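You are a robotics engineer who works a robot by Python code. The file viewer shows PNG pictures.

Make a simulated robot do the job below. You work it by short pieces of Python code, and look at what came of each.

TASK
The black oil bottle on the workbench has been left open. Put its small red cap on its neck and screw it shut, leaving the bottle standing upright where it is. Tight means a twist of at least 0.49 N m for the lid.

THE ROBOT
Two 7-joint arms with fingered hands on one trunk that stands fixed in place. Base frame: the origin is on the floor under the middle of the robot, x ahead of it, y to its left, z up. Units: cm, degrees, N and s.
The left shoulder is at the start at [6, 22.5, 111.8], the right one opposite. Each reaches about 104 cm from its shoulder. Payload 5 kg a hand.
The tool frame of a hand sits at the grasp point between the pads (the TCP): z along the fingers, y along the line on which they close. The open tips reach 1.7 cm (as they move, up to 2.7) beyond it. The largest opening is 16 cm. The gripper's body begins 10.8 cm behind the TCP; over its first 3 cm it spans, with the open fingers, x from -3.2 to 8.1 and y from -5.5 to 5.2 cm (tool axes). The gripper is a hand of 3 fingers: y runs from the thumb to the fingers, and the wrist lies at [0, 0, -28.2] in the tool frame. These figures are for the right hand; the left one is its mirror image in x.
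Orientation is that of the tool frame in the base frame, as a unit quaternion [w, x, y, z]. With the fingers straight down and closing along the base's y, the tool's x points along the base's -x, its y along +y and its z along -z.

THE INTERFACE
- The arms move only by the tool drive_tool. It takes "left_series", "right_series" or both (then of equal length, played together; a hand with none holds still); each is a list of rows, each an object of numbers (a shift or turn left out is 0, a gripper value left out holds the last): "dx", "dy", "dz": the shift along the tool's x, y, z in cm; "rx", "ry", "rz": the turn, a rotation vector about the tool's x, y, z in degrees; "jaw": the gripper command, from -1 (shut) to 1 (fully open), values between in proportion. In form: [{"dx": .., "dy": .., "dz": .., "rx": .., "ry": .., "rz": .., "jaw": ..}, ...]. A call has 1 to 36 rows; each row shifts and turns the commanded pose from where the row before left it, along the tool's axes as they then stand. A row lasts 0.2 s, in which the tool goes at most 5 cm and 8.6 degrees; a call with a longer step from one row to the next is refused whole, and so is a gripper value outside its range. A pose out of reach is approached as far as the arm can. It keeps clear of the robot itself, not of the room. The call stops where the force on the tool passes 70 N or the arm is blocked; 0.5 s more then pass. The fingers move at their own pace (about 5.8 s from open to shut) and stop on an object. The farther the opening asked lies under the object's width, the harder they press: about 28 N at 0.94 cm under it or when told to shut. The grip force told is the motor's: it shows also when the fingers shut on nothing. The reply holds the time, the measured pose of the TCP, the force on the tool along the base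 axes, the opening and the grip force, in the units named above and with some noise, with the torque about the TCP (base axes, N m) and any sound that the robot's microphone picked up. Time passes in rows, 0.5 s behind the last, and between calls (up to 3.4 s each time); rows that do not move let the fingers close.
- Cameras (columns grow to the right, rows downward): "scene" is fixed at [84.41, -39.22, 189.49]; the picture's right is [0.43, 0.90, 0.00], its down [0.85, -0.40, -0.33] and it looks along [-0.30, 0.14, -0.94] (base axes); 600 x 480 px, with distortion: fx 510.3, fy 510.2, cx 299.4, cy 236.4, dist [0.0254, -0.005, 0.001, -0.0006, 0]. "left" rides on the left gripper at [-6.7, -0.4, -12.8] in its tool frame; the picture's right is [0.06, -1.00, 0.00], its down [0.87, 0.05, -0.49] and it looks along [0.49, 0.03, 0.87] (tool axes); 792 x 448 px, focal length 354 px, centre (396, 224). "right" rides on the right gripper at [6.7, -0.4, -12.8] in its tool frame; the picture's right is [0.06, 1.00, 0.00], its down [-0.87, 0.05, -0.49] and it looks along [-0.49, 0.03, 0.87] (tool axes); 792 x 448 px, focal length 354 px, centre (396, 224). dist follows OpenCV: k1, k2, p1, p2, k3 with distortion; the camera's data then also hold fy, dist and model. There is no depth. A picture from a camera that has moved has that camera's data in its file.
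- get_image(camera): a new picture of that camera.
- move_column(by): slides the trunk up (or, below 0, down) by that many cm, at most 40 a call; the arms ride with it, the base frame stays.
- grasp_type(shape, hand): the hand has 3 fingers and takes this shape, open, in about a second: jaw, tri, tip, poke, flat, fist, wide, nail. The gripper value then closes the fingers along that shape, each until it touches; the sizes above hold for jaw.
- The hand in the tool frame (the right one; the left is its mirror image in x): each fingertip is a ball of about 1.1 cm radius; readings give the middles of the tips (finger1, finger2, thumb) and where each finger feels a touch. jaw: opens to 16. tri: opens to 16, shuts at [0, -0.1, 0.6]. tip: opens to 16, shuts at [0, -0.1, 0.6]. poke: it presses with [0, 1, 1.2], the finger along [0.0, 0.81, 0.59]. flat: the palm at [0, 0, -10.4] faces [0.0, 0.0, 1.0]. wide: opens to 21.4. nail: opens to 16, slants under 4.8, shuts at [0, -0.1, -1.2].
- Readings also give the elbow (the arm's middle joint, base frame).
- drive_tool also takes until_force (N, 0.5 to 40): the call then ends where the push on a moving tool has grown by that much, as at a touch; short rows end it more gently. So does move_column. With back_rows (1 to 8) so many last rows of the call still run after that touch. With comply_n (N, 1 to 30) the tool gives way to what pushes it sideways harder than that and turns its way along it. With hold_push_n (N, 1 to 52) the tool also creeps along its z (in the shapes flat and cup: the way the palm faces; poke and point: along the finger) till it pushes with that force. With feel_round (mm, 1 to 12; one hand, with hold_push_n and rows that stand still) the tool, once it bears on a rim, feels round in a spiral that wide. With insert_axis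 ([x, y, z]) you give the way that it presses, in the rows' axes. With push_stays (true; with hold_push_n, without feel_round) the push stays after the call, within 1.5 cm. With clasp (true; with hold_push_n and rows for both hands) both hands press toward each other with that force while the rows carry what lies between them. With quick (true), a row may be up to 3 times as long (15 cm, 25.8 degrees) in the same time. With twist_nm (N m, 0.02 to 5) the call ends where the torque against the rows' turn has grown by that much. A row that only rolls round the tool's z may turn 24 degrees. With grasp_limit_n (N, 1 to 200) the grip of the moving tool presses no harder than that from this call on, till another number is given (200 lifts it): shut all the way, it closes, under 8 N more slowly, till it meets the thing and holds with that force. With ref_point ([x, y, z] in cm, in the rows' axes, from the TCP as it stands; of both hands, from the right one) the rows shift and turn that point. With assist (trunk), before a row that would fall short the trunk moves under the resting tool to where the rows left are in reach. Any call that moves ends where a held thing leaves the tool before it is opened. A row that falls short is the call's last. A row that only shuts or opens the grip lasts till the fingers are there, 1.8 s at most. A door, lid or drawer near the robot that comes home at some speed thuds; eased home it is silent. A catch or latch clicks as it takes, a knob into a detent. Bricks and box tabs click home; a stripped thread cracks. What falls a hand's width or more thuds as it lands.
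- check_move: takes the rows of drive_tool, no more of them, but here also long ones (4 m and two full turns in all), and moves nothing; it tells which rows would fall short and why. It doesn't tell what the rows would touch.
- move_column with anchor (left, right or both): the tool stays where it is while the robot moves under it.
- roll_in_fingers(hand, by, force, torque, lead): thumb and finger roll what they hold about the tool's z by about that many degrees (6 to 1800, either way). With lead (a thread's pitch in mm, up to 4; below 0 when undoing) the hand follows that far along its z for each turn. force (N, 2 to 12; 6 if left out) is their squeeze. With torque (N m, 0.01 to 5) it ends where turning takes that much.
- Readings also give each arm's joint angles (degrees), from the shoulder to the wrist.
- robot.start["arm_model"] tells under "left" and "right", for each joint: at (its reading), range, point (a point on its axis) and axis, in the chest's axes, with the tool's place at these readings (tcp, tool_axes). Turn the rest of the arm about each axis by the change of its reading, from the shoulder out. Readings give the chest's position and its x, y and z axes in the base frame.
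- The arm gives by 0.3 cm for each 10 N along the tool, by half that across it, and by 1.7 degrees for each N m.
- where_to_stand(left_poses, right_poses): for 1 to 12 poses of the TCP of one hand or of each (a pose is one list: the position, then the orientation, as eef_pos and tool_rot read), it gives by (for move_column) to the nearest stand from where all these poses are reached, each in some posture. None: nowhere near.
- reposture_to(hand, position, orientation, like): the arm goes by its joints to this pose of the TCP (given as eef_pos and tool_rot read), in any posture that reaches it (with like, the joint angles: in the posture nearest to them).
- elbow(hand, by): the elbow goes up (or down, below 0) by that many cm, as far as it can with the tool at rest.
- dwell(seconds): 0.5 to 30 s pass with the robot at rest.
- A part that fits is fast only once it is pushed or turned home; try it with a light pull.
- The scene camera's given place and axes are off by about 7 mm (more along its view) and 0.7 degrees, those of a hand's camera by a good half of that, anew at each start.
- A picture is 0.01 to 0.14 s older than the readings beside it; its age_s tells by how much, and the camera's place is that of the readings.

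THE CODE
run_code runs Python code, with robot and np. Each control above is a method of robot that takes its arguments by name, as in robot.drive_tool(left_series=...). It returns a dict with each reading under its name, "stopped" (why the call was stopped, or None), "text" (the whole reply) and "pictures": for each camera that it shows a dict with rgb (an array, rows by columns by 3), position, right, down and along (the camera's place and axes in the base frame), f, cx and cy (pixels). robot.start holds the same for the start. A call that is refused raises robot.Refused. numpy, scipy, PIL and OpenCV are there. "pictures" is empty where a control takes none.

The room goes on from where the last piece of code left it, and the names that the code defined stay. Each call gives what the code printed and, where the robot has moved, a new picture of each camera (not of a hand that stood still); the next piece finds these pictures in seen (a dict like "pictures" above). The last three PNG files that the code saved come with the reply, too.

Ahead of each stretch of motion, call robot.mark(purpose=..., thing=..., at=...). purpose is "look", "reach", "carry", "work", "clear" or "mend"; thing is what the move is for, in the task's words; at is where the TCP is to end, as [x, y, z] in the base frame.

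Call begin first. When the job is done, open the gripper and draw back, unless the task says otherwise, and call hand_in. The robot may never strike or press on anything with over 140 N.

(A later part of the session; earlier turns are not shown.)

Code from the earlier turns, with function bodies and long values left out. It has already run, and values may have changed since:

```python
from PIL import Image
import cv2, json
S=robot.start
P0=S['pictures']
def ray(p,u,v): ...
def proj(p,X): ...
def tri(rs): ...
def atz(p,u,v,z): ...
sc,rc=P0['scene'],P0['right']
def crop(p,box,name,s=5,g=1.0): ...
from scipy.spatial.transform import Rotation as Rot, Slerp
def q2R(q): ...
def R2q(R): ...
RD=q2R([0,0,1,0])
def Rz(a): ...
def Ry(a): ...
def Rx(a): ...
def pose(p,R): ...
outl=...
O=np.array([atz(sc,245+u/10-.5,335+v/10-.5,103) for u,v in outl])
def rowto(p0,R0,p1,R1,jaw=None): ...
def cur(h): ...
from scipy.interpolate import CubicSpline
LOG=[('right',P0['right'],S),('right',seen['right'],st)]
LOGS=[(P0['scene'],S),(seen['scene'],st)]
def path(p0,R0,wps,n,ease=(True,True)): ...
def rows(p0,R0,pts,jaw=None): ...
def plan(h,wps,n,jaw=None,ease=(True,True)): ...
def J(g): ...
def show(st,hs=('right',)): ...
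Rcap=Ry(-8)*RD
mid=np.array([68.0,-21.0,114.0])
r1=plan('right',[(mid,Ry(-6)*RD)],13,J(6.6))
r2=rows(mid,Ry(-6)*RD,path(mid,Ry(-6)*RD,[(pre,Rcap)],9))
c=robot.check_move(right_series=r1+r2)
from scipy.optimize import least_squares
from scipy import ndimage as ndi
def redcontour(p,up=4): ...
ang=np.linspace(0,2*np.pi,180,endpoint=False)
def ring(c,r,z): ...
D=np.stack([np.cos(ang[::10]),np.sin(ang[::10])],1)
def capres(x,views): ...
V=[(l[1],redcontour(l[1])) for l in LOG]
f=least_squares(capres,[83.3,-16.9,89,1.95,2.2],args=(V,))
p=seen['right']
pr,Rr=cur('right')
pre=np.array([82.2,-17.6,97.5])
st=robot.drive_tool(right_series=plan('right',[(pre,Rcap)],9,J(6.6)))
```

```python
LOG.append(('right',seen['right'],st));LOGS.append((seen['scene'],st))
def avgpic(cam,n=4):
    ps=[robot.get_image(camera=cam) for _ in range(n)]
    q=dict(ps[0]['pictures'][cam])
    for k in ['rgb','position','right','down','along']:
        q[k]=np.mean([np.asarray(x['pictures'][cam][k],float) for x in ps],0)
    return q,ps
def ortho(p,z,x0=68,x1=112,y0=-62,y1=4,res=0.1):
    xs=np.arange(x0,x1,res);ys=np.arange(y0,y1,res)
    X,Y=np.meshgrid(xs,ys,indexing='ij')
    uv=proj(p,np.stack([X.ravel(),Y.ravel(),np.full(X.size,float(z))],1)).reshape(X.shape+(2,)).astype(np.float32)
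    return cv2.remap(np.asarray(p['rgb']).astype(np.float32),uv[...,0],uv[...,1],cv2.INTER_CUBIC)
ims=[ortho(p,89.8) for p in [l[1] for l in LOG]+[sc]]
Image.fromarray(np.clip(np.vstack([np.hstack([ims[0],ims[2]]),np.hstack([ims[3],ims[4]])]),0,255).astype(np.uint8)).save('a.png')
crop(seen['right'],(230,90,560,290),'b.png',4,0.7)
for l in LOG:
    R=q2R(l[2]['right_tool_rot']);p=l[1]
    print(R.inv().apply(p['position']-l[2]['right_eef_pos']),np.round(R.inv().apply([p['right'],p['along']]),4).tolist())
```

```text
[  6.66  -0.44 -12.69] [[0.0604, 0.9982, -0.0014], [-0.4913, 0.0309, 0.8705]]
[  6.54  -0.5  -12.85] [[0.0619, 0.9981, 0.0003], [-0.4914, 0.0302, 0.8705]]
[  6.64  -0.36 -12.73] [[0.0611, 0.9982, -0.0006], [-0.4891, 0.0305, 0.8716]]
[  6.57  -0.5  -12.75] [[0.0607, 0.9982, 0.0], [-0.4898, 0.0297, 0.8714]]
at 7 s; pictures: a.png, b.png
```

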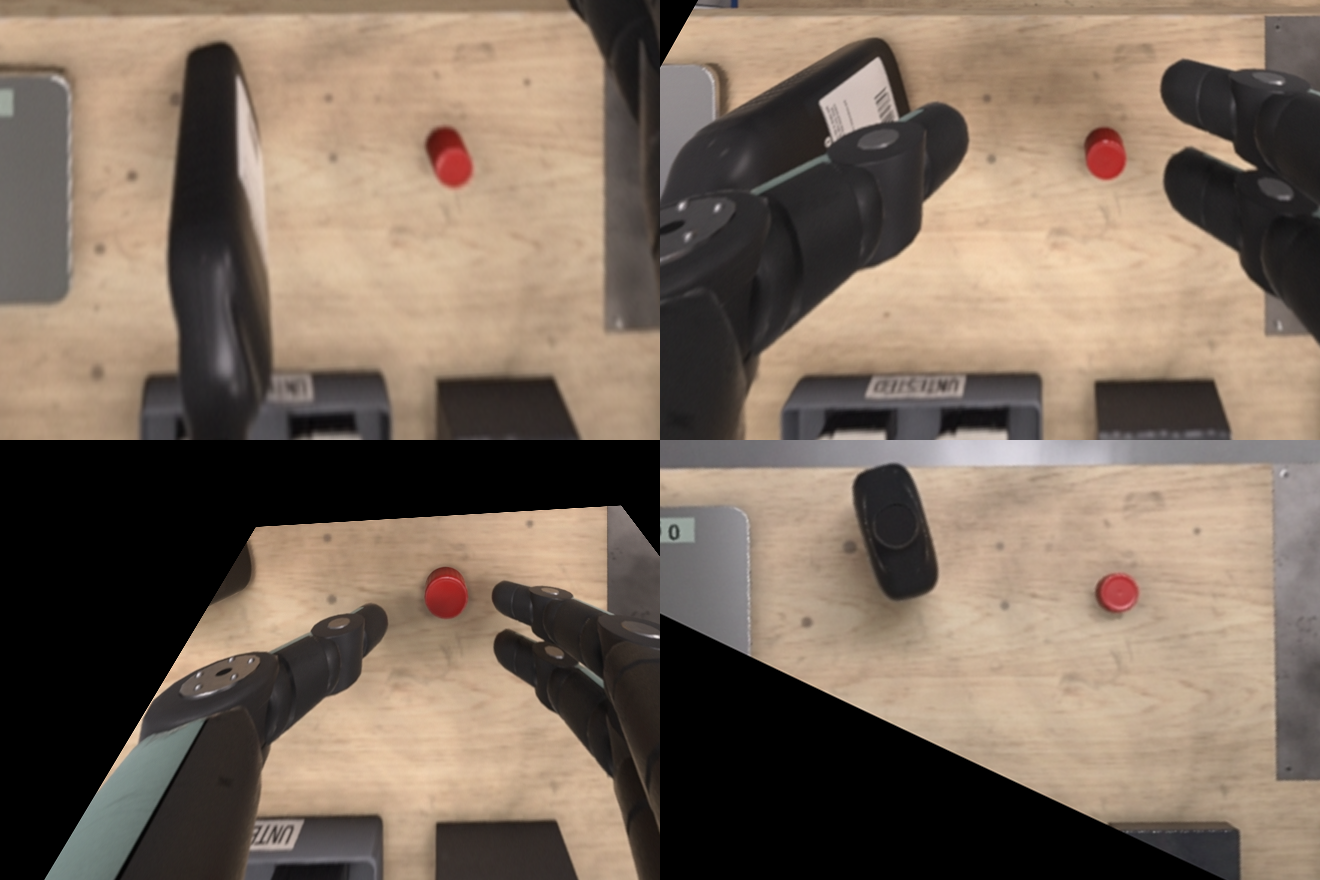

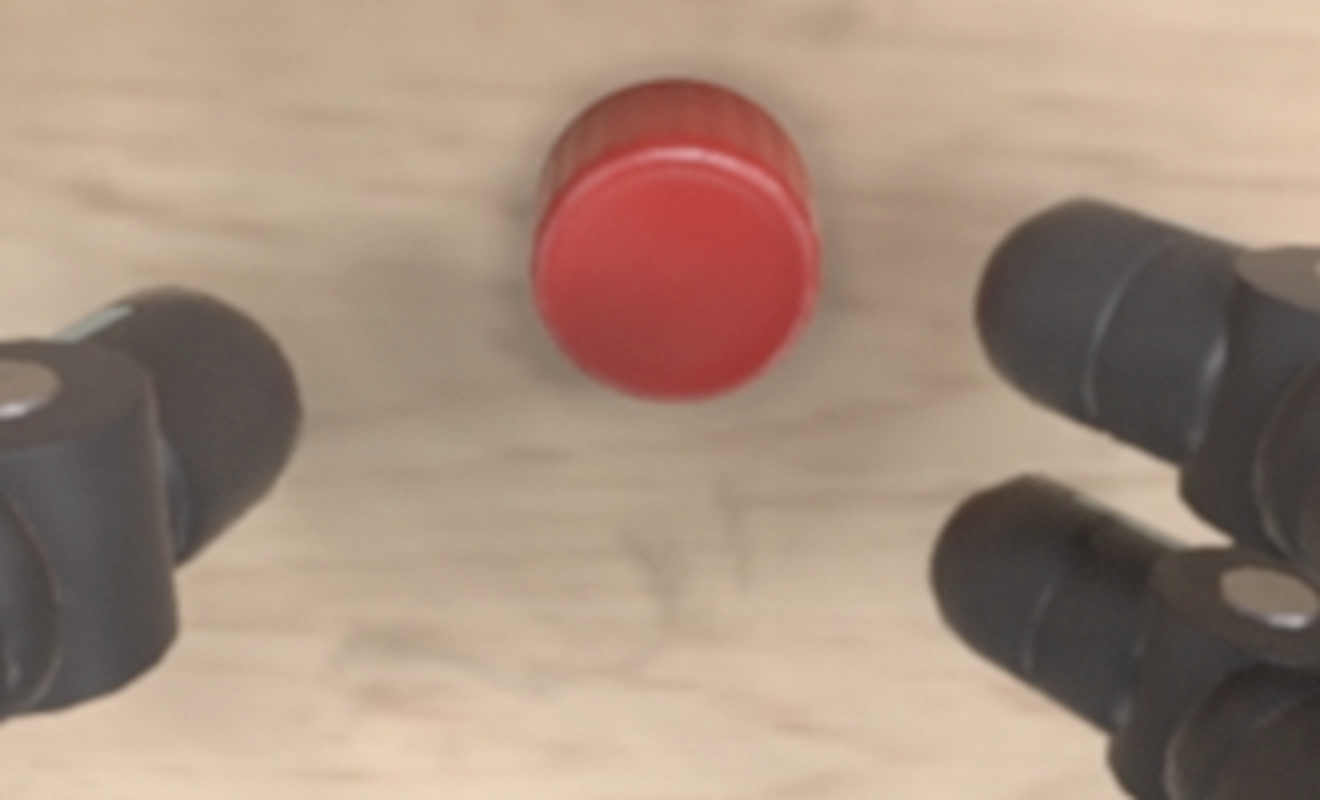

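```python
def gray(im,s1=2.0,s2=9):
    g=np.log(im.mean(2).clip(5,None)); return ndi.gaussian_filter(g,s1)-ndi.gaussian_filter(g,s2)
def woodmask(im):
    b=ndi.gaussian_filter(im,(1.5,1.5,0))
    return (b[...,0]>85)&(b[...,0]>b[...,2]*1.1)&(b[...,1]>b[...,0]*0.68)
ZB=89.8
oref=ortho(sc,ZB)
def W(i,j): return np.array([68+i*0.1,-62+j*0.1,ZB])
def matches(pa,pb,pts,hw=20,sr=18,thr=0.7):
    oa,ob=ortho(pa,ZB),ortho(pb,ZB);ga,gb=gray(oa),gray(ob)
    ma=ndi.minimum_filter(woodmask(oa),2*hw+16);mb=ndi.minimum_filter(woodmask(ob),2*hw+16)
    out={}
    for k,(i,j) in enumerate(pts):
        if not ma[i,j]: continue
        t=ga[i-hw:i+hw+1,j-hw:j+hw+1].astype(np.float32);s=gb[i-hw-sr:i+hw+sr+1,j-hw-sr:j+hw+sr+1].astype(np.float32)
        c=cv2.matchTemplate(s,t,cv2.TM_CCOEFF_NORMED);a,b=np.unravel_index(c.argmax(),c.shape)
        if c[a,b]<thr or a in(0,2*sr) or b in (0,2*sr) or not mb[i+a-sr,j+b-sr]: continue
        da=(c[a-1,b]-c[a+1,b])/(2*(c[a-1,b]+c[a+1,b]-2*c[a,b]));db=(c[a,b-1]-c[a,b+1])/(2*(c[a,b-1]+c[a,b+1]-2*c[a,b]))
        out[k]=proj(pb,W(i+a-sr+da,j+b-sr+db))[0]
    return out
GP=[(i,j) for i in range(45,395,25) for j in range(45,615,25)]
ref=LOG[0][1]
OBS=[{k:proj(ref,W(*g))[0] for k,g in enumerate(GP)}]+[matches(ref,l[1],GP) for l in LOG[1:]]
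OBS_S=matches(ref,sc,GP)
print([len(o) for o in OBS],len(OBS_S))
def adj(p,d):
    q=dict(p);M=np.stack([p['right'],p['down'],p['along']],1)
    q['position']=p['position']+M@d[:3];M2=M@Rot.from_rotvec(np.radians(d[3:6])).as_matrix()
    q['right'],q['down'],q['along']=M2.T;return q
def backp(p,uv,z):
    uv=np.atleast_2d(uv).astype(float)
    if 'dist' in p:
        K=np.array([[p['f'],0,p['cx']],[0,p['fy'],p['cy']],[0,0,1]]);n=cv2.undistortPoints(uv[:,None],K,np.array(p['dist']))[:,0]
    else: n=(uv-[p['cx'],p['cy']])/p['f']
    d=p['along']+n[:,:1]*p['right']+n[:,1:]*p['down'];return p['position']+d*((z-p['position'][2])/d[:,2:])
CC=[redcontour(l[1]) for l in LOG]
def ba(x):
    dr,ds,zb,cap=x[:6],x[6:12],x[12],x[13:17];nv=x[17:].reshape(-1,6)
    cams=[adj(l[1],dr+nv[i]) for i,l in enumerate(LOG)]+[adj(sc,ds)]
    obs=OBS+[OBS_S];out=[]
    for c,o in zip(cams[1:],obs[1:]):
        ks=list(o)
        e=backp(c,np.array([o[k] for k in ks]),zb)-backp(cams[0],np.array([OBS[0][k] for k in ks]),zb)
        out+=list(e[:,:2].ravel()/0.08)
    out+=list(capres([cap[0],cap[1],zb,cap[2],cap[3]],list(zip(cams[:len(CC)],CC)))/1.0)
    out+=list(dr/([.25]*3+[.25]*3))+list(ds/[.5,.5,1,.5,.5,.5])+list((nv/([.06]*3+[.07]*3)).ravel())
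    return np.array(out)
x0=np.r_[np.zeros(12),89.8,82.7,-17.5,1.95,2.1,np.zeros(6*len(LOG))]
f=least_squares(ba,x0,loss='soft_l1');xb=f.x
print('dr',xb[:6],'ds',xb[6:12],'zb',xb[12],'cap',xb[13:17],np.std(f.fun));print(xb[17:].reshape(-1,6))
p=adj(LOG[3][1],xb[:6]);pr,Rr=cur('right');print(proj(p,Rr.apply(st['right_fingertips'])+pr))
SC=adj(sc,xb[6:12])
c0=adj(LOG[0][1],xb[:6]+xb[17:23]);c1=adj(LOG[1][1],xb[:6]+xb[23:29])
print(tri([ray(SC,245+40.6-.5,335+38.5-.5),ray(c1,330+243/6-.5,260+722/6-.5),ray(c0,367.3,437)]))
print(tri([ray(SC,245+40.6-.5,335+38.5-.5),ray(c1,330+243/6-.5,260+722/6-.5)]))
def overlay(p,curves,box,name,s=5,g=0.7):
    a=(np.clip(np.asarray(p['rgb']).astype(float)/255,0,1)**g*255).astype(np.uint8)
    im=Image.fromarray(a).crop(box);im=np.array(im.resize((im.width*s,im.height*s),Image.BICUBIC))
    for X in curves:
        for u,v in proj(p,X): cv2.circle(im,(int((u+.5-box[0])*s),int((v+.5-box[1])*s)),1,(0,255,0),-1)
    Image.fromarray(im).save(name)
overlay(adj(LOG[3][1],xb[:6]+xb[35:41]),[ring(xb[13:15],xb[15],xb[12])[::2],ring(xb[13:15],xb[15],xb[12]+xb[16])[::2]],(340,95,460,205),'a.png',8)
```

```text
[322, 180, 90, 43] 128
dr [ 0.05  0.06  0.13 -0.15  0.4   0.3 ] ds [-0.32 -0.14 -1.27  0.34 -0.34  0.52] zb 90.1134691808997 cap [ 82.63 -17.25   1.93   2.01] 0.7688694997065639
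[[-0.   -0.   -0.04 -0.02 -0.04  0.01]
 [-0.01 -0.02  0.1   0.05  0.02  0.04]
 [ 0.01  0.02  0.01 -0.    0.05 -0.03]
 [ 0.01  0.01 -0.03 -0.04 -0.01 -0.01]]
[[504.26 172.11]
 [491.49 235.76]
 [284.72 198.57]]
(array([ 77.49, -39.4 , 111.19]), [np.float64(0.01840321395637559), np.float64(0.1242632139359472), np.float64(0.11262415707019462)])
(array([ 77.49, -39.43, 111.06]), [np.float64(0.03926922729181452), np.float64(0.03926922729179765)])
at 7 s; pictures: a.png
```

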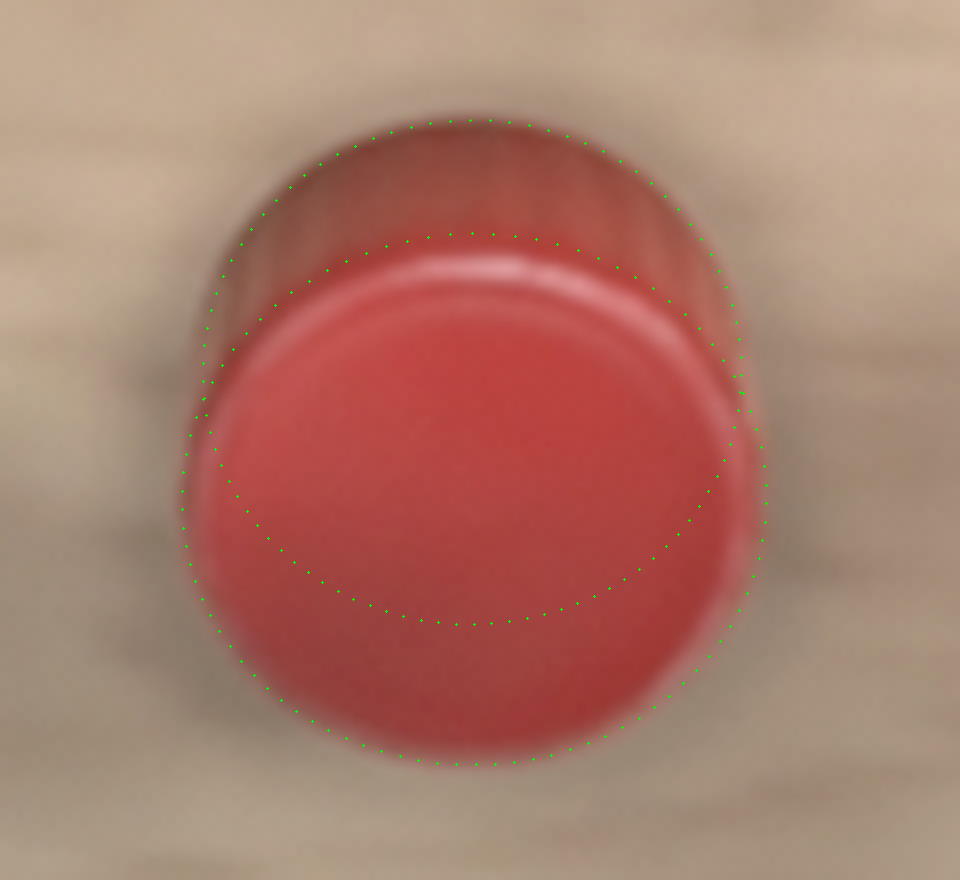

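```python
pr,Rr=cur('right')
g0=np.array([82.65,-17.25,92.45])
pts=path(pr,Rr,[(g0,Rcap)],11)+[(g0-[0,0,0.1*k],Rcap) for k in range(1,6)]
st=robot.drive_tool(right_series=rows(pr,Rr,pts,J(5.2)),until_force=2.5);show(st)
```

```text
stopped: None
time_s: 10.5
right_eef_pos: [82.75, -17.27, 92.18]
right_tool_rot: [0.068, 0.001, 0.998, 0.0]
right_wrist_force: [-1.1, 0.2, 0.8]
right_moment: [0.02, -0.01, 0.01]
right_finger_gap: 5.19
right_grasp_force: 0.1
right_shape: jaw
right_fingertips: [[1.48, 3.57, 0.73], [-1.56, 3.52, 0.63], [0.01, -3.87, 0.49]]
right_touch: [[2.07, 3.71, 1.89], -, -]
right_joint angles: [-3.2, 71.3, 1.7, 43.2, -45.3, 71.9, -95.9]
right_elbow: [45.52, -23.49, 129.77]
right joints allow a turn about the tool's z of: [300.0, -80.0]
trunk travel left (down, up): [-58.9, 0.1]
chest position: [0.06, 0.05, 120.18]
at 11 s; pictures: scene, right
```

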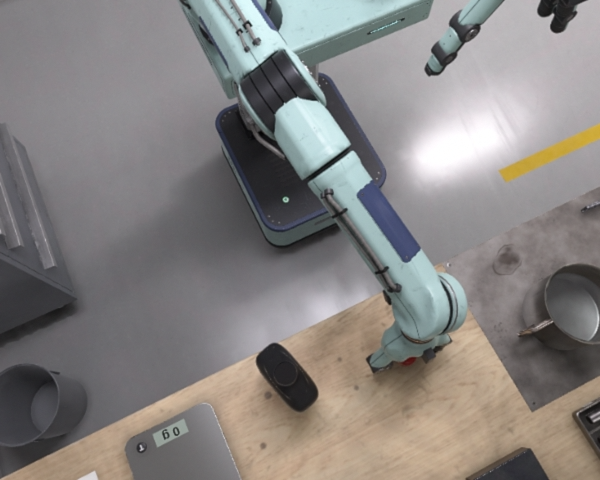

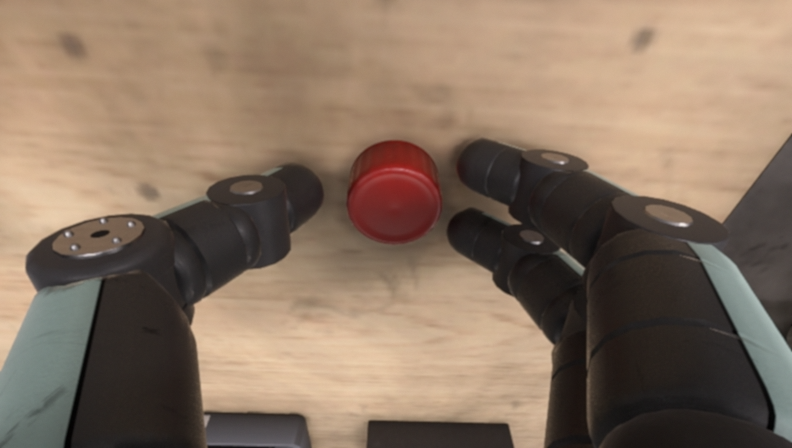

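```python
LOG.append(('right',seen['right'],st))
UPt=Rcap.inv().apply([0,0,1.])
r=[dict(dx=float(UPt[0]*0.1),dz=float(UPt[2]*0.1),jaw=-1)]+[dict(jaw=-1)]*2
st=robot.drive_tool(right_series=r);show(st)
```

```text
stopped: None
time_s: 11.6
right_eef_pos: [82.79, -17.27, 92.16]
right_tool_rot: [0.072, 0.002, 0.997, -0.002]
right_wrist_force: [0.1, -0.2, 0.0]
right_mean force: [-0.3, -0.06, 0.29]
right_moment: [0.01, -0.03, -0.01]
right_finger_gap: 3.15
right_grasp_force: 4.1
right_shape: jaw
right_fingertips: [[1.46, 2.51, 0.57], [-1.53, 2.69, 0.68], [0.01, -2.94, 0.51]]
right_touch: [[0.91, 1.79, 0.73], [-1.05, 1.9, 0.6], [-0.24, -1.87, 0.47]]
right_joint angles: [-3.3, 70.7, 1.7, 44.3, -45.3, 70.7, -95.0]
right_elbow: [44.91, -23.54, 129.74]
right joints allow a turn about the tool's z of: [300.0, -80.0]
trunk travel left (down, up): [-58.9, 0.1]
chest position: [0.04, 0.05, 120.18]
at 12 s; pictures: scene, right
```

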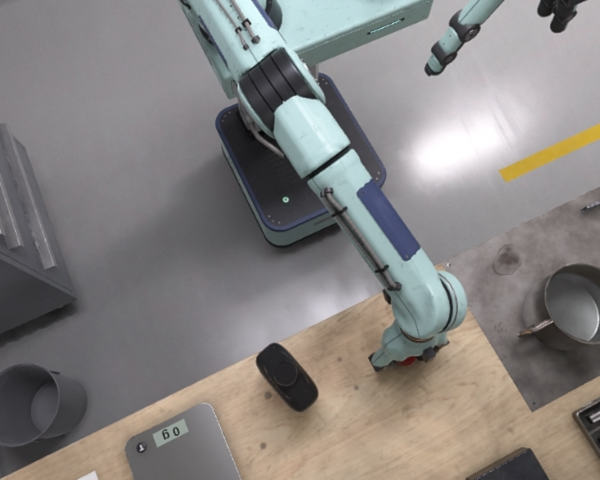

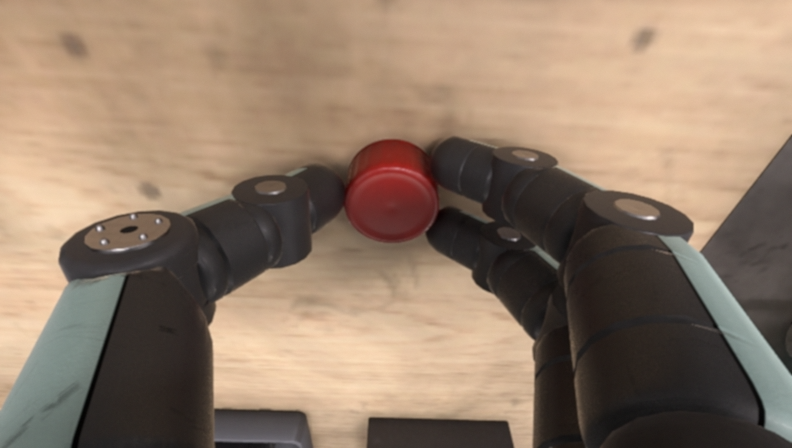

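```python
pg,ps=avgpic('right',3);st=ps[-1];show(st)
print([x['right_grasp_force'] for x in ps])
# bottle outline with the corrected scene camera
O=np.array([atz(SC,245+u/10-.5,335+v/10-.5,104) for u,v in outl])
print(cv2.minAreaRect(O[:,:2].astype(np.float32)))
def RL(az,pitch): return Rz(az)*Ry(-(90-pitch))*RD
pl,Rl=cur('left')
B=np.array([77.5,-39.4,100.5])
for az,pi in [(-74,10),(-70,10),(-66,10),(-70,5),(-70,15),(-60,10)]:
    R=RL(az,pi);z=R.apply([0,0,1.])
    w=B-28.2*z
    pp=B-11*z+[0,0,2]
    rr=rows(pl,Rl,path(pl,Rl,[(pp,R)],20)+path(pp,R,[(B,R)],6))
    print(az,pi,np.linalg.norm(w-[6,22.5,120.2]),robot.check_move(left_series=rr)['text'][:400])
```

```text
stopped: None
taken
Traceback (most recent call last):
  File "code13", line 3, in <module>
    print([x['right_grasp_force'] for x in ps])
           ~^^^^^^^^^^^^^^^^^^^^^
KeyError: 'right_grasp_force'
at 12 s; pictures: none, as the robot has not moved
```

```python
st=dict(LOG[-1][2]);st['right_eef_pos']=[82.77,-17.27,92.18];st['right_tool_rot']=[0.070,0.001,0.9975,-0.001]
crop(pg,(280,110,520,280),'a.png',5,0.7)
print(pg['position'],pg['along'])
O=np.array([atz(SC,245+u/10-.5,335+v/10-.5,104) for u,v in outl])
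print(cv2.minAreaRect(O[:,:2].astype(np.float32)))
def RL(az,pitch): return Rz(az)*Ry(-(90-pitch))*RD
pl,Rl=cur('left')
B=np.array([77.5,-39.4,100.5])
for az,pi in [(-74,10),(-70,10),(-66,10),(-70,5),(-70,15),(-60,10)]:
    R=RL(az,pi);z=R.apply([0,0,1.])
    w=B-28.2*z
    pp=B-11*z+[0,0,2]
    rr=rows(pl,Rl,path(pl,Rl,[(pp,R)],20)+path(pp,R,[(B,R)],6))
    print(az,pi,np.linalg.norm(w-[6,22.5,120.2]),robot.check_move(left_series=rr)['text'][:500])
```

```text
[ 74.43 -17.74 103.97] [ 0.61  0.03 -0.79]
((77.49810791015625, -39.43227767944336), (11.930214881896973, 5.6245880126953125), 15.35252857208252)
-74 10 74.39536314545812 left hand would fall short: row 14, 15, 16, 17, 18, 19, 23, 24, 25, 26 (row 14: the arm would meet the other arm; short by 1.6 cm and 3.0 degrees; the last pose is in reach with the trunk moved by -10.0 cm; with assist the robot looks for a place from which the rows are in reach)
left fingertips at the last pose, as now bent (base frame): [[86.5, -37.8, 102.0], [86.3, -37.3, 99.0], [68.8, -42.5, 100.5]]
-70 10 73.11086663613628 left hand would fall short: row 15, 16, 17 (row 15: the arm would meet the other arm; short by 3.0 cm and 6.0 degrees; the last pose is in reach with the trunk moved by -5.0 cm; with assist the robot looks for a place from which the rows are in reach)
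left fingertips at the last pose, as now bent (base frame): [[86.3, -37.1, 102.0], [86.2, -36.7, 99.0], [69.0, -43.1, 100.5]]
-66 10 71.95891184293066 every row is in reach
left fingertips at the last pose, as now bent (base frame): [[86.1, -36.5, 102.0], [85.9, -36.0, 99.0], [69.3, -43.6, 100.5]]
-70 5 73.40461432914718 left hand would fall short: row 26 (row 26: the arm would meet the other arm; short by 0.6 cm and 0.0 degrees; the last pose is in reach with the trunk moved by -10.0 cm; with assist the robot looks for a place from which the rows are in reach)
left fingertips at the last pose, as now bent (base frame): [[86.3, -37.0, 102.0], [86.2, -36.8, 99.0], [69.0, -43.0, 100.5]]
-70 15 73.0654095731065 left hand would fall short: row 14, 15, 16, 17, 18, 19, 20, 21, 22, 23, 24, 25, 26 (row 14: the arm would meet the other arm; short by 1.5 cm and 3.0 degrees; the last pose is in reach with the trunk moved by -5.0 cm; with assist the robot looks for a place from which the rows are in reach)
left fingertips at the last pose, as now bent (base frame): [[86.4, -37.2, 101.9], [86.1, -36.5, 99.0], [69.0, -43.0, 100.5]]
-60 10 70.50591894549152 every row is in reach
left fingertips at the last pose, as now bent (base frame): [[85.8, -35.7, 102.0], [85.5, -35.2, 99.0], [69.8, -44.5, 100.5]]
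at 12 s; pictures: scene, a.png
```

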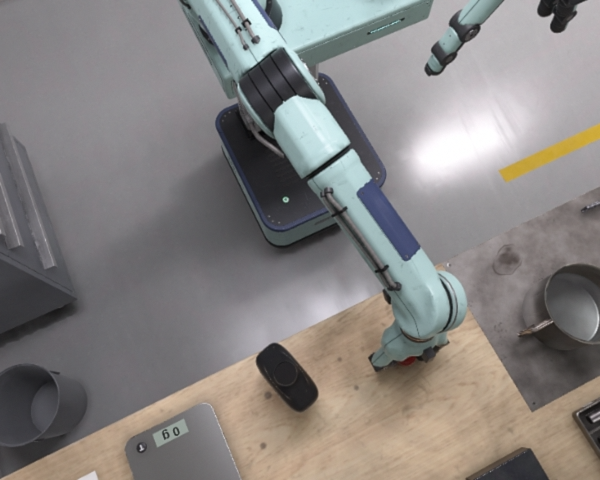

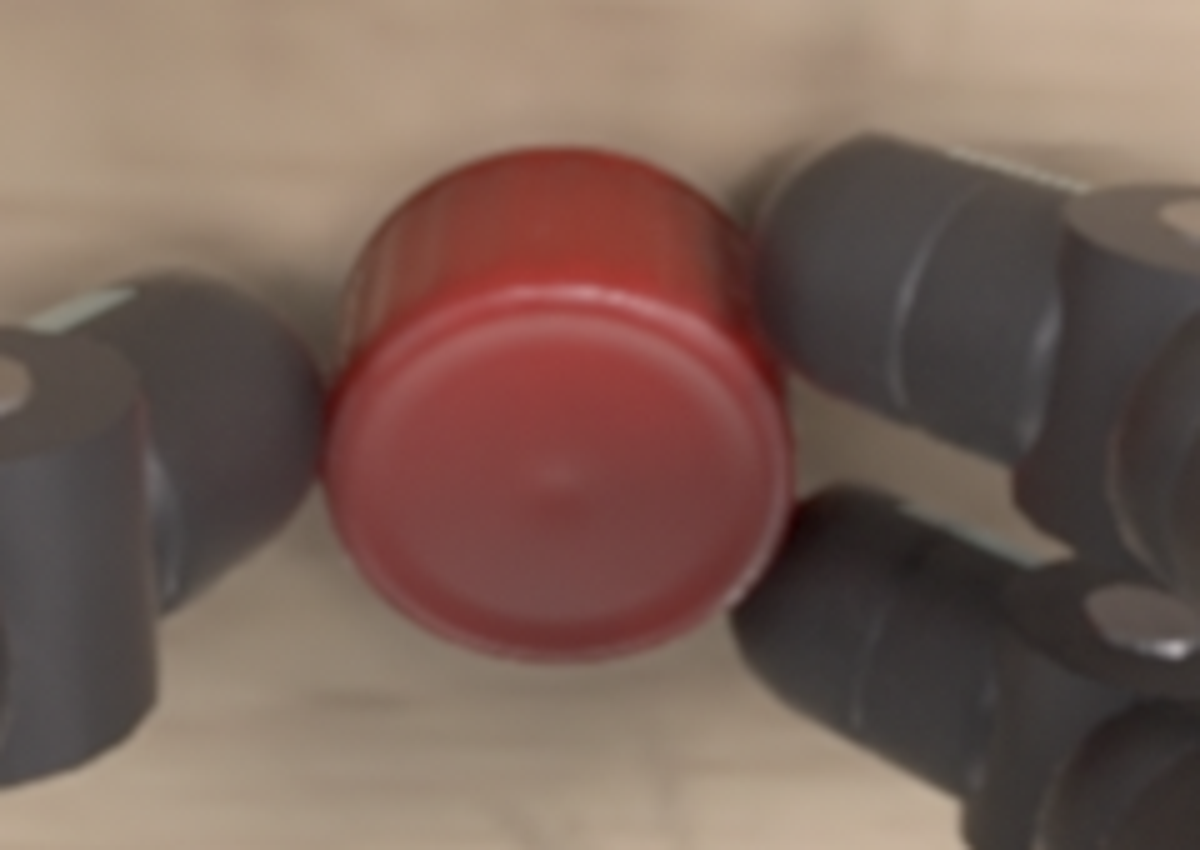

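```python
pr,Rr=cur('right');pl,Rl=cur('left')
N=np.array([77.5,-39.4,111.1])
YAW0=40
RLg=RL(-72,4);zl=RLg.apply([0,0,1.])
B=np.array([77.5,-39.4,101.0])-0.6*zl
ppl=B-11*zl+[0,0,5]
rp=path(pr,Rr,[(np.array([82.4,-17.9,99.]),Rz(5)*Rcap),(np.array([80.2,-26.,113.]),Rz(24)*Rcap),(np.array([77.45,-39.45,115.6]),Rz(YAW0)*Rcap)],17)
lp=path(pl,Rl,[(np.array([62.,-4.,119.]),Slerp([0,1],Rot.concatenate([Rl,RLg]))(0.55)),(ppl,RLg)],25)
rp+= [rp[-1]]*(len(lp)-len(rp))
def segd(a,b,c,d):
    t=np.linspace(0,1,30)[:,None];A=a+(b-a)*t;C=c+(d-c)*t
    return np.linalg.norm(A[:,None]-C[None],axis=2).min()
for (a,Ra),(b,Rb) in zip(rp,lp):
    wa=a-28.2*Ra.apply([0,0,1.]);wb=b-28.2*Rb.apply([0,0,1.]);sr=np.array([6,-22.5,120.2])
    print(a,b,round(segd(a,wa,b,wb),1),round(segd(sr,wa,b,wb),1),round(np.linalg.norm(wa-sr),1))
RR=rows(pr,Rr,rp);LR=rows(pl,Rl,lp)
ex=rows(ppl,RLg,path(ppl,RLg,[(B,RLg)],6))
print(robot.check_move(right_series=RR+[{}]*6,left_series=LR+ex)['text'])
```

```text
[ 82.74 -17.3   92.83] [ 53.18   4.53 134.48] 36.3 27.4 73.0
[ 82.68 -17.37  94.15] [ 53.51   4.38 133.79] 35.4 26.6 72.9
[ 82.58 -17.52  96.12] [ 54.     4.16 132.76] 34.1 25.4 72.9
[ 82.42 -17.86  98.77] [ 54.66   3.84 131.38] 32.8 24.3 72.9
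[ 82.19 -18.46 101.46] [ 55.34   3.47 130.  ] 32.1 23.8 73.0
[ 81.91 -19.34 104.11] [ 56.03   3.03 128.63] 32.1 23.9 73.1
[ 81.57 -20.49 106.64] [ 56.74   2.5  127.27] 32.3 24.5 73.2
[ 81.19 -21.9  108.97] [ 57.48   1.87 125.92] 32.5 25.5 73.4
[ 80.77 -23.58 111.01] [ 58.25   1.11 124.58] 32.7 26.9 73.6
[ 80.31 -25.51 112.67] [ 59.05   0.21 123.25] 33.0 28.4 73.7
[ 79.83 -27.69 113.89] [ 59.89  -0.85 121.94] 33.2 30.0 73.9
[ 79.32 -30.08 114.69] [ 60.78  -2.1  120.64] 33.5 31.5 74.0
[ 78.8  -32.64 115.18] [ 61.72  -3.54 119.36] 33.8 32.9 74.2
[ 78.26 -35.32 115.44] [ 62.71  -5.21 118.11] 33.9 34.2 74.4
[ 77.86 -37.37 115.54] [ 63.75  -7.08 116.87] 33.4 34.9 74.6
[ 77.59 -38.76 115.58] [ 64.84  -9.15 115.64] 32.2 35.3 74.8
[ 77.45 -39.45 115.6 ] [ 65.97 -11.38 114.44] 30.4 35.2 74.9
[ 77.45 -39.45 115.6 ] [ 67.13 -13.75 113.24] 27.8 34.9 74.9
[ 77.45 -39.45 115.6 ] [ 68.33 -16.25 112.06] 25.2 34.7 74.9
[ 77.45 -39.45 115.6 ] [ 69.55 -18.84 110.88] 22.6 34.6 74.9
[ 77.45 -39.45 115.6 ] [ 70.78 -21.52 109.71] 20.0 34.8 74.9
[ 77.45 -39.45 115.6 ] [ 72.03 -24.25 108.55] 17.6 35.1 74.9
[ 77.45 -39.45 115.6 ] [ 72.98 -26.32 107.68] 16.0 35.5 74.9
[ 77.45 -39.45 115.6 ] [ 73.61 -27.7  107.1 ] 15.0 35.8 74.9
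[ 77.45 -39.45 115.6 ] [ 73.92 -28.39 106.81] 14.6 36.0 74.9
every row is in reach
left fingertips at the last pose, as now bent (base frame): [[86.2, -36.7, 102.5], [86.1, -36.5, 99.6], [68.7, -42.2, 101.1]]
right fingertips at the last pose, as now bent (base frame): [[74.6, -38.5, 114.7], [76.8, -36.4, 115.1], [79.2, -41.7, 115.0]]
at 12 s; pictures: scene
```

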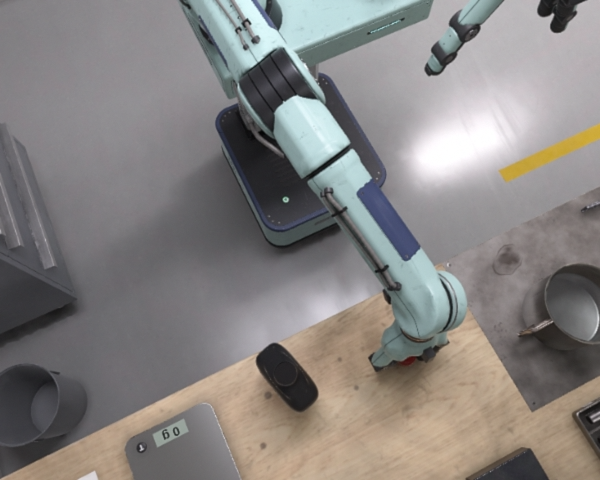

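```python
robot.mark(purpose="carry",thing="small red cap",at=[77.45,-39.45,112.6])
st=robot.drive_tool(right_series=RR,left_series=LR);show(st,('left','right'))
```

```text
stopped: None
time_s: 17.1
left_eef_pos: [73.83, -28.47, 106.86]
left_tool_rot: [0.55, 0.43, 0.592, -0.403]
left_wrist_force: [-0.2, 0.5, 0.4]
left_moment: [-0.04, 0.01, 0.0]
left_finger_gap: 16.05
left_grasp_force: 0.1
left_shape: jaw
left_fingertips: [[-1.5, 9.18, 0.63], [1.49, 9.13, 0.62], [0.0, -9.14, 0.53]]
left_joint angles: [17.5, 101.1, 76.4, 74.3, -46.4, 14.9, 21.3]
left_elbow: [44.55, 27.15, 109.01]
right_eef_pos: [77.27, -39.58, 115.55]
right_tool_rot: [0.064, -0.339, 0.938, 0.025]
right_wrist_force: [0.2, 0.2, -0.3]
right_moment: [-0.01, -0.03, -0.01]
right_finger_gap: 2.94
right_grasp_force: 19.4
right_shape: jaw
right_fingertips: [[1.47, 2.26, 0.67], [-1.54, 2.63, 0.63], [0.06, -2.56, 0.42]]
right_touch: [[0.97, 1.65, 0.65], [-1.09, 1.93, 0.53], [-0.27, -1.77, 0.42]]
right_joint angles: [9.7, 52.9, 4.1, 31.0, -50.9, 106.7, -172.9]
right_elbow: [39.78, -34.81, 138.09]
left joints allow a turn about the tool's z of: [210.0, -240.0]
right joints allow a turn about the tool's z of: [360.0, 0.0]
trunk travel left (down, up): [-58.9, 0.1]
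chest position: [0.06, 0.03, 120.13]
at 17 s; pictures: scene, right, left
```

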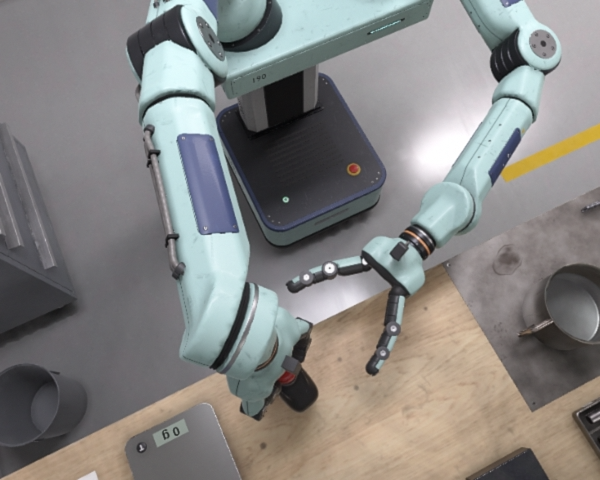

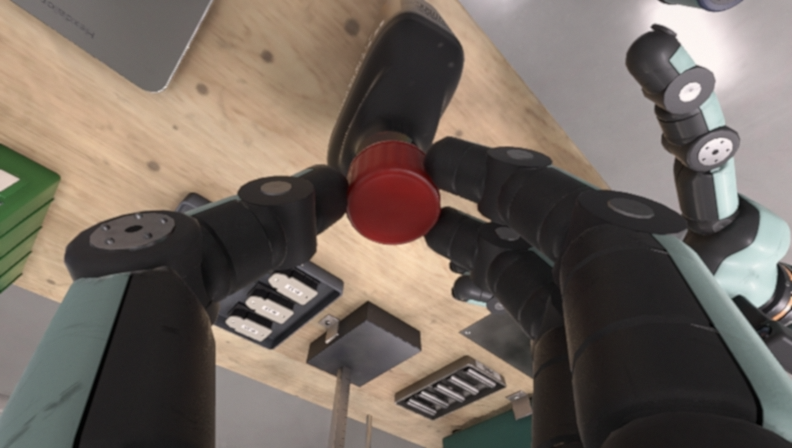

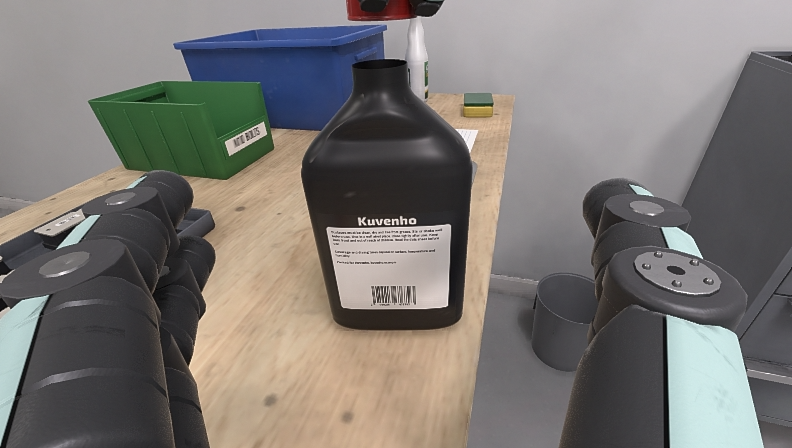

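```python
stH=st
pR,_=avgpic('right',6);pL,_=avgpic('left',6)
print(pR['position'],pL['position'])
crop(pL,(320,0,460,110),'a.png',9,0.6)
crop(pR,(320,100,460,255),'b.png',7,0.5)
# body outline on the bottle's mid plane
nb=np.array([np.cos(np.radians(105.35)),np.sin(np.radians(105.35)),0]);lb=np.array([nb[1],-nb[0],0])
def onplane(p,u,v,c=N,n=nb):
    o,d=ray(p,u,v);return o+d*((c-o)@n)/(d@n)
for uv in [(352,66),(407,64),(352,95),(409,92),(302,165),(471,162),(312,230),(468,230),(332,310),(463,310)]:
    X=onplane(pL,*uv);print(uv,round((X-N)@lb,2),round(X[2],2))
```

```text
[ 71.31 -45.35 127.13] [ 69.78 -16.84 114.38]
(352, 66) 2.46 110.6
(407, 64) -0.98 110.53
(352, 95) 2.69 108.85
(409, 92) -1.04 108.85
(302, 165) 7.02 104.09
(471, 162) -5.29 103.8
(312, 230) 7.39 98.3
(468, 230) -5.38 97.88
(332, 310) 7.24 88.84
(463, 310) -5.39 88.63
at 17 s; pictures: a.png, b.png
```

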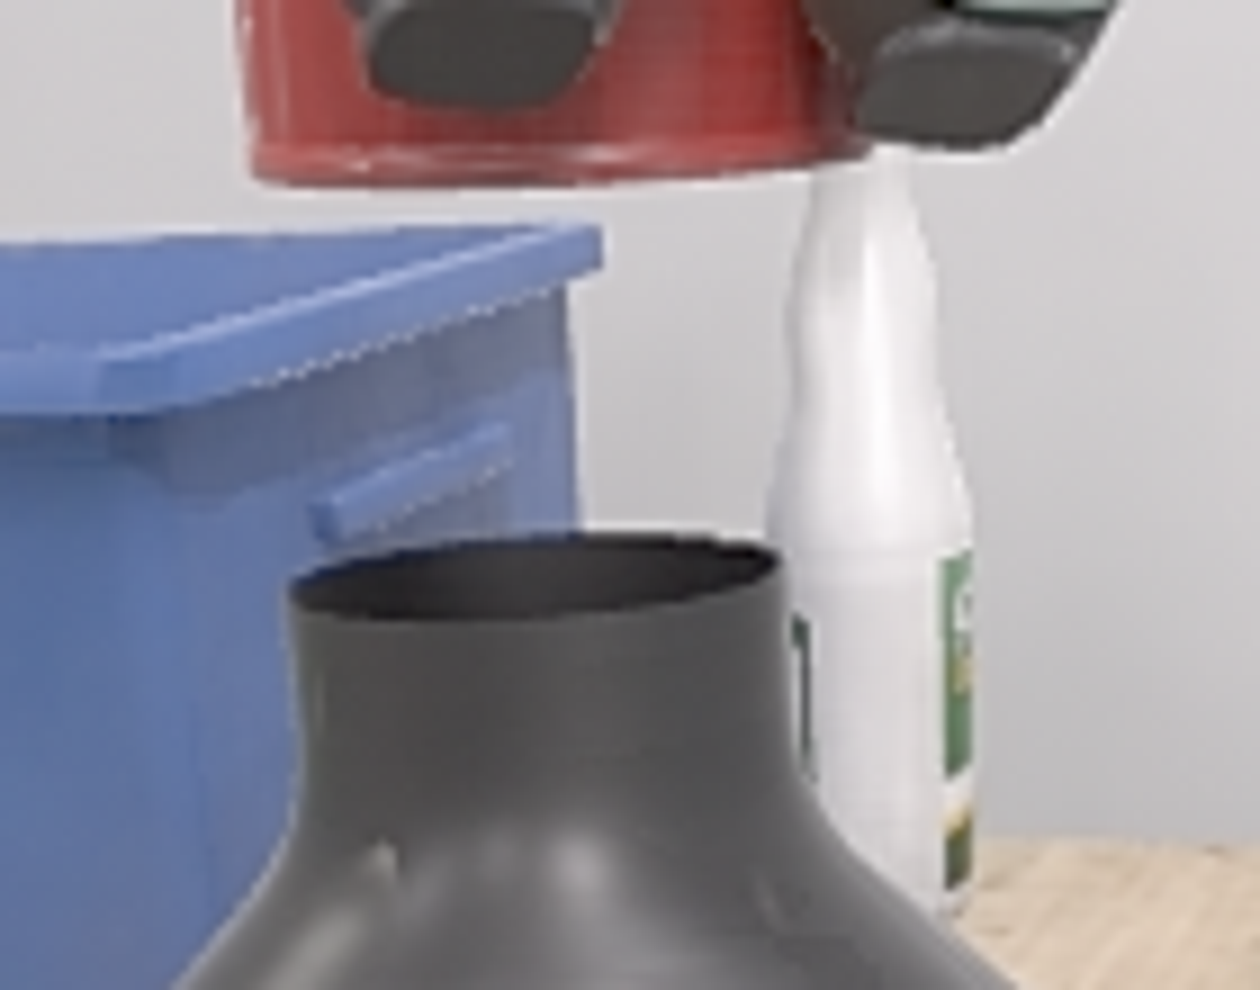

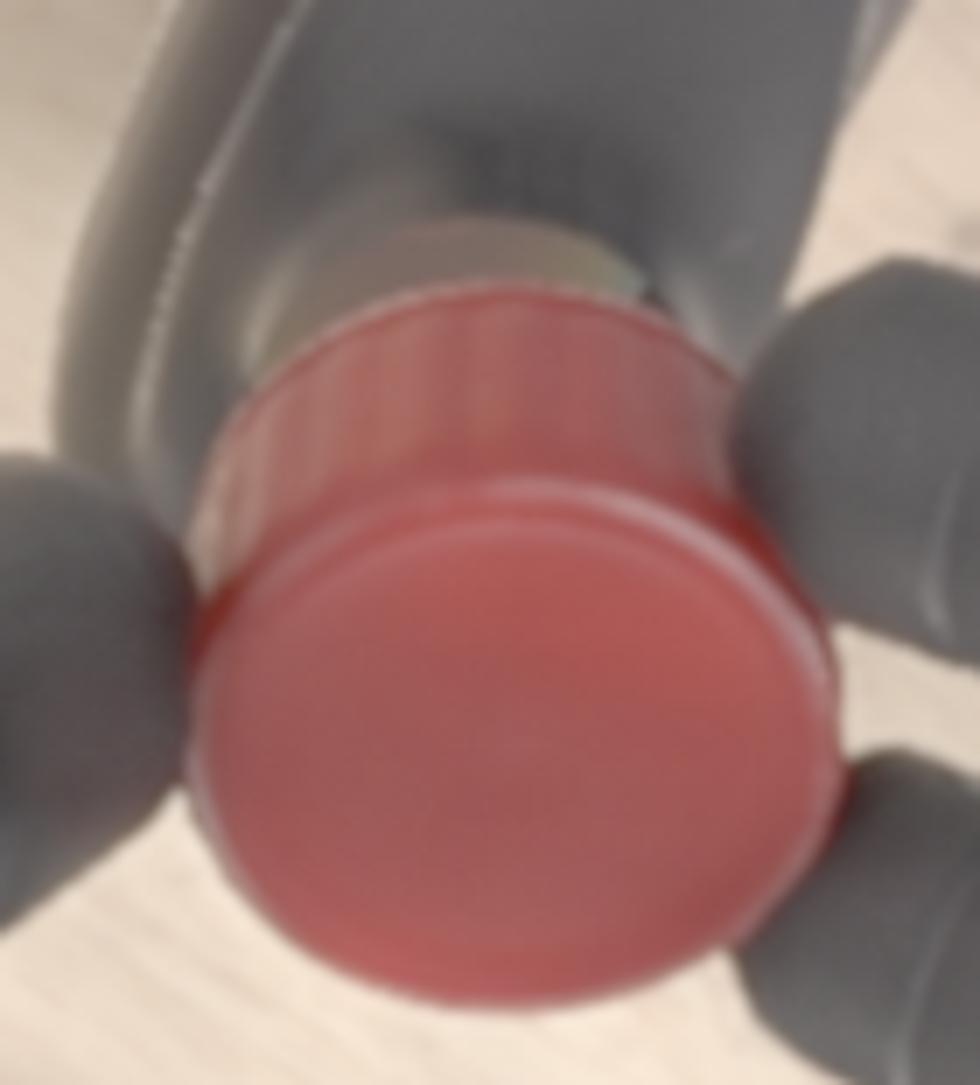

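```python
dR=xb[:6].copy()
cR=adj(pR,dR); cG=adj(pg,dR)
# cap in the grip picture (on bench) and now
def fitring(p,uvs,x0,fix=None):
    uvs=np.array(uvs,float)
    def res(x):
        y=np.array(x0,float);free=[i for i in range(4) if i not in (fix or [])];y[free]=x
        a=np.linspace(0,2*np.pi,1440);X=np.stack([y[0]+y[3]*np.cos(a),y[1]+y[3]*np.sin(a),np.full_like(a,y[2])],1)
        uv=proj(p,X);d=np.linalg.norm(uv[None]-uvs[:,None],axis=2);k=d.argmin(1)
        t=uv[(k+1)%1439]-uv[k-1];t/=np.linalg.norm(t,axis=1)[:,None];e=uvs-uv[k]
        return e[:,0]*t[:,1]-e[:,1]*t[:,0]
    free=[i for i in range(4) if i not in (fix or [])]
    f=least_squares(res,np.array(x0,float)[free],diff_step=1e-5);y=np.array(x0,float);y[free]=f.x
    return y,np.std(f.fun)
def px(l,box,s): return [(box[0]+u/s-.5,box[1]+v/s-.5) for u,v in l]
gb=px([(352,290),(400,212),(470,165),(555,146),(640,162),(710,205),(750,260)],(280,110),5)
gt=px([(325,460),(345,540),(400,608),(480,652),(560,664),(650,648),(720,612),(795,470)],(280,110),5)
print('grip bottom',fitring(cG,gb,[82.7,-17.3,90.1,1.93],[2]),'top',fitring(cG,gt,[82.7,-17.3,92.1,1.93],[2]))
hb=px([(215,445),(260,380),(340,318),(420,290),(500,281),(600,298),(680,335),(730,378)],(320,100),7)
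ht=px([(185,760),(205,850),(270,935),(380,993),(500,1011),(620,993),(715,948),(842,740)],(320,100),7)
print('hover bottom',fitring(cR,hb,[77.4,-39.5,113.5,1.93],[2]),'top',fitring(cR,ht,[77.4,-39.5,115.5,1.93],[2]))
ln=px([(290,595),(330,567),(420,545),(520,534),(620,531),(720,537),(781,555),(740,583),(650,607),(550,619),(450,622),(350,615)],(320,0),9)
lc=px([(252,177),(300,186),(400,190),(500,189),(600,185),(700,177),(800,166),(872,152)],(320,0),9)
print('left neck',fitring(pL,ln,[78.2,-39.2,110.6,1.73],[3]))
for nm,uvs in [('neck',px([(289,595),(782,555)],(320,0),9)),('cap',px([(250,175),(876,148)],(320,0),9))]:
    X=np.array([onplane(pL,*uv) for uv in uvs]);print(nm,(X-N)@lb,((X-N)@lb).mean(),X[:,2])
overlay(cR,[ring(N,1.75,111.1)[::2],ring(N,1.8,109.5)[::3],ring([77.35,-39.5],1.93,113.5)[::4]],(320,100,460,255),'a.png',7,0.5)
ims=[ortho(p,90.1) for p in [cR,pL,SC,adj(LOG[0][1],dR)]]
Image.fromarray(np.clip(np.vstack([np.hstack(ims[:2]),np.hstack(ims[2:])]),0,255).astype(np.uint8)).save('b.png')
```

```text
grip bottom (array([ 82.67, -17.48,  90.1 ,   1.88]), np.float64(0.25194975003469516)) top (array([ 82.82, -17.43,  92.1 ,   1.9 ]), np.float64(0.23196231737122763))
hover bottom (array([ 77.33, -39.88, 113.5 ,   1.91]), np.float64(0.06896676872197963)) top (array([ 77.36, -39.74, 115.5 ,   1.87]), np.float64(0.5413097128058908))
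left neck (array([ 78.37, -39.58, 110.61,   1.73]), np.float64(0.1653312513145984))
neck [ 2.48 -0.95] 0.7655621469344326 [110.62 110.69]
cap [ 2.41 -1.66] 0.37468391371165455 [113.15 113.07]
at 17 s; pictures: a.png, b.png
```

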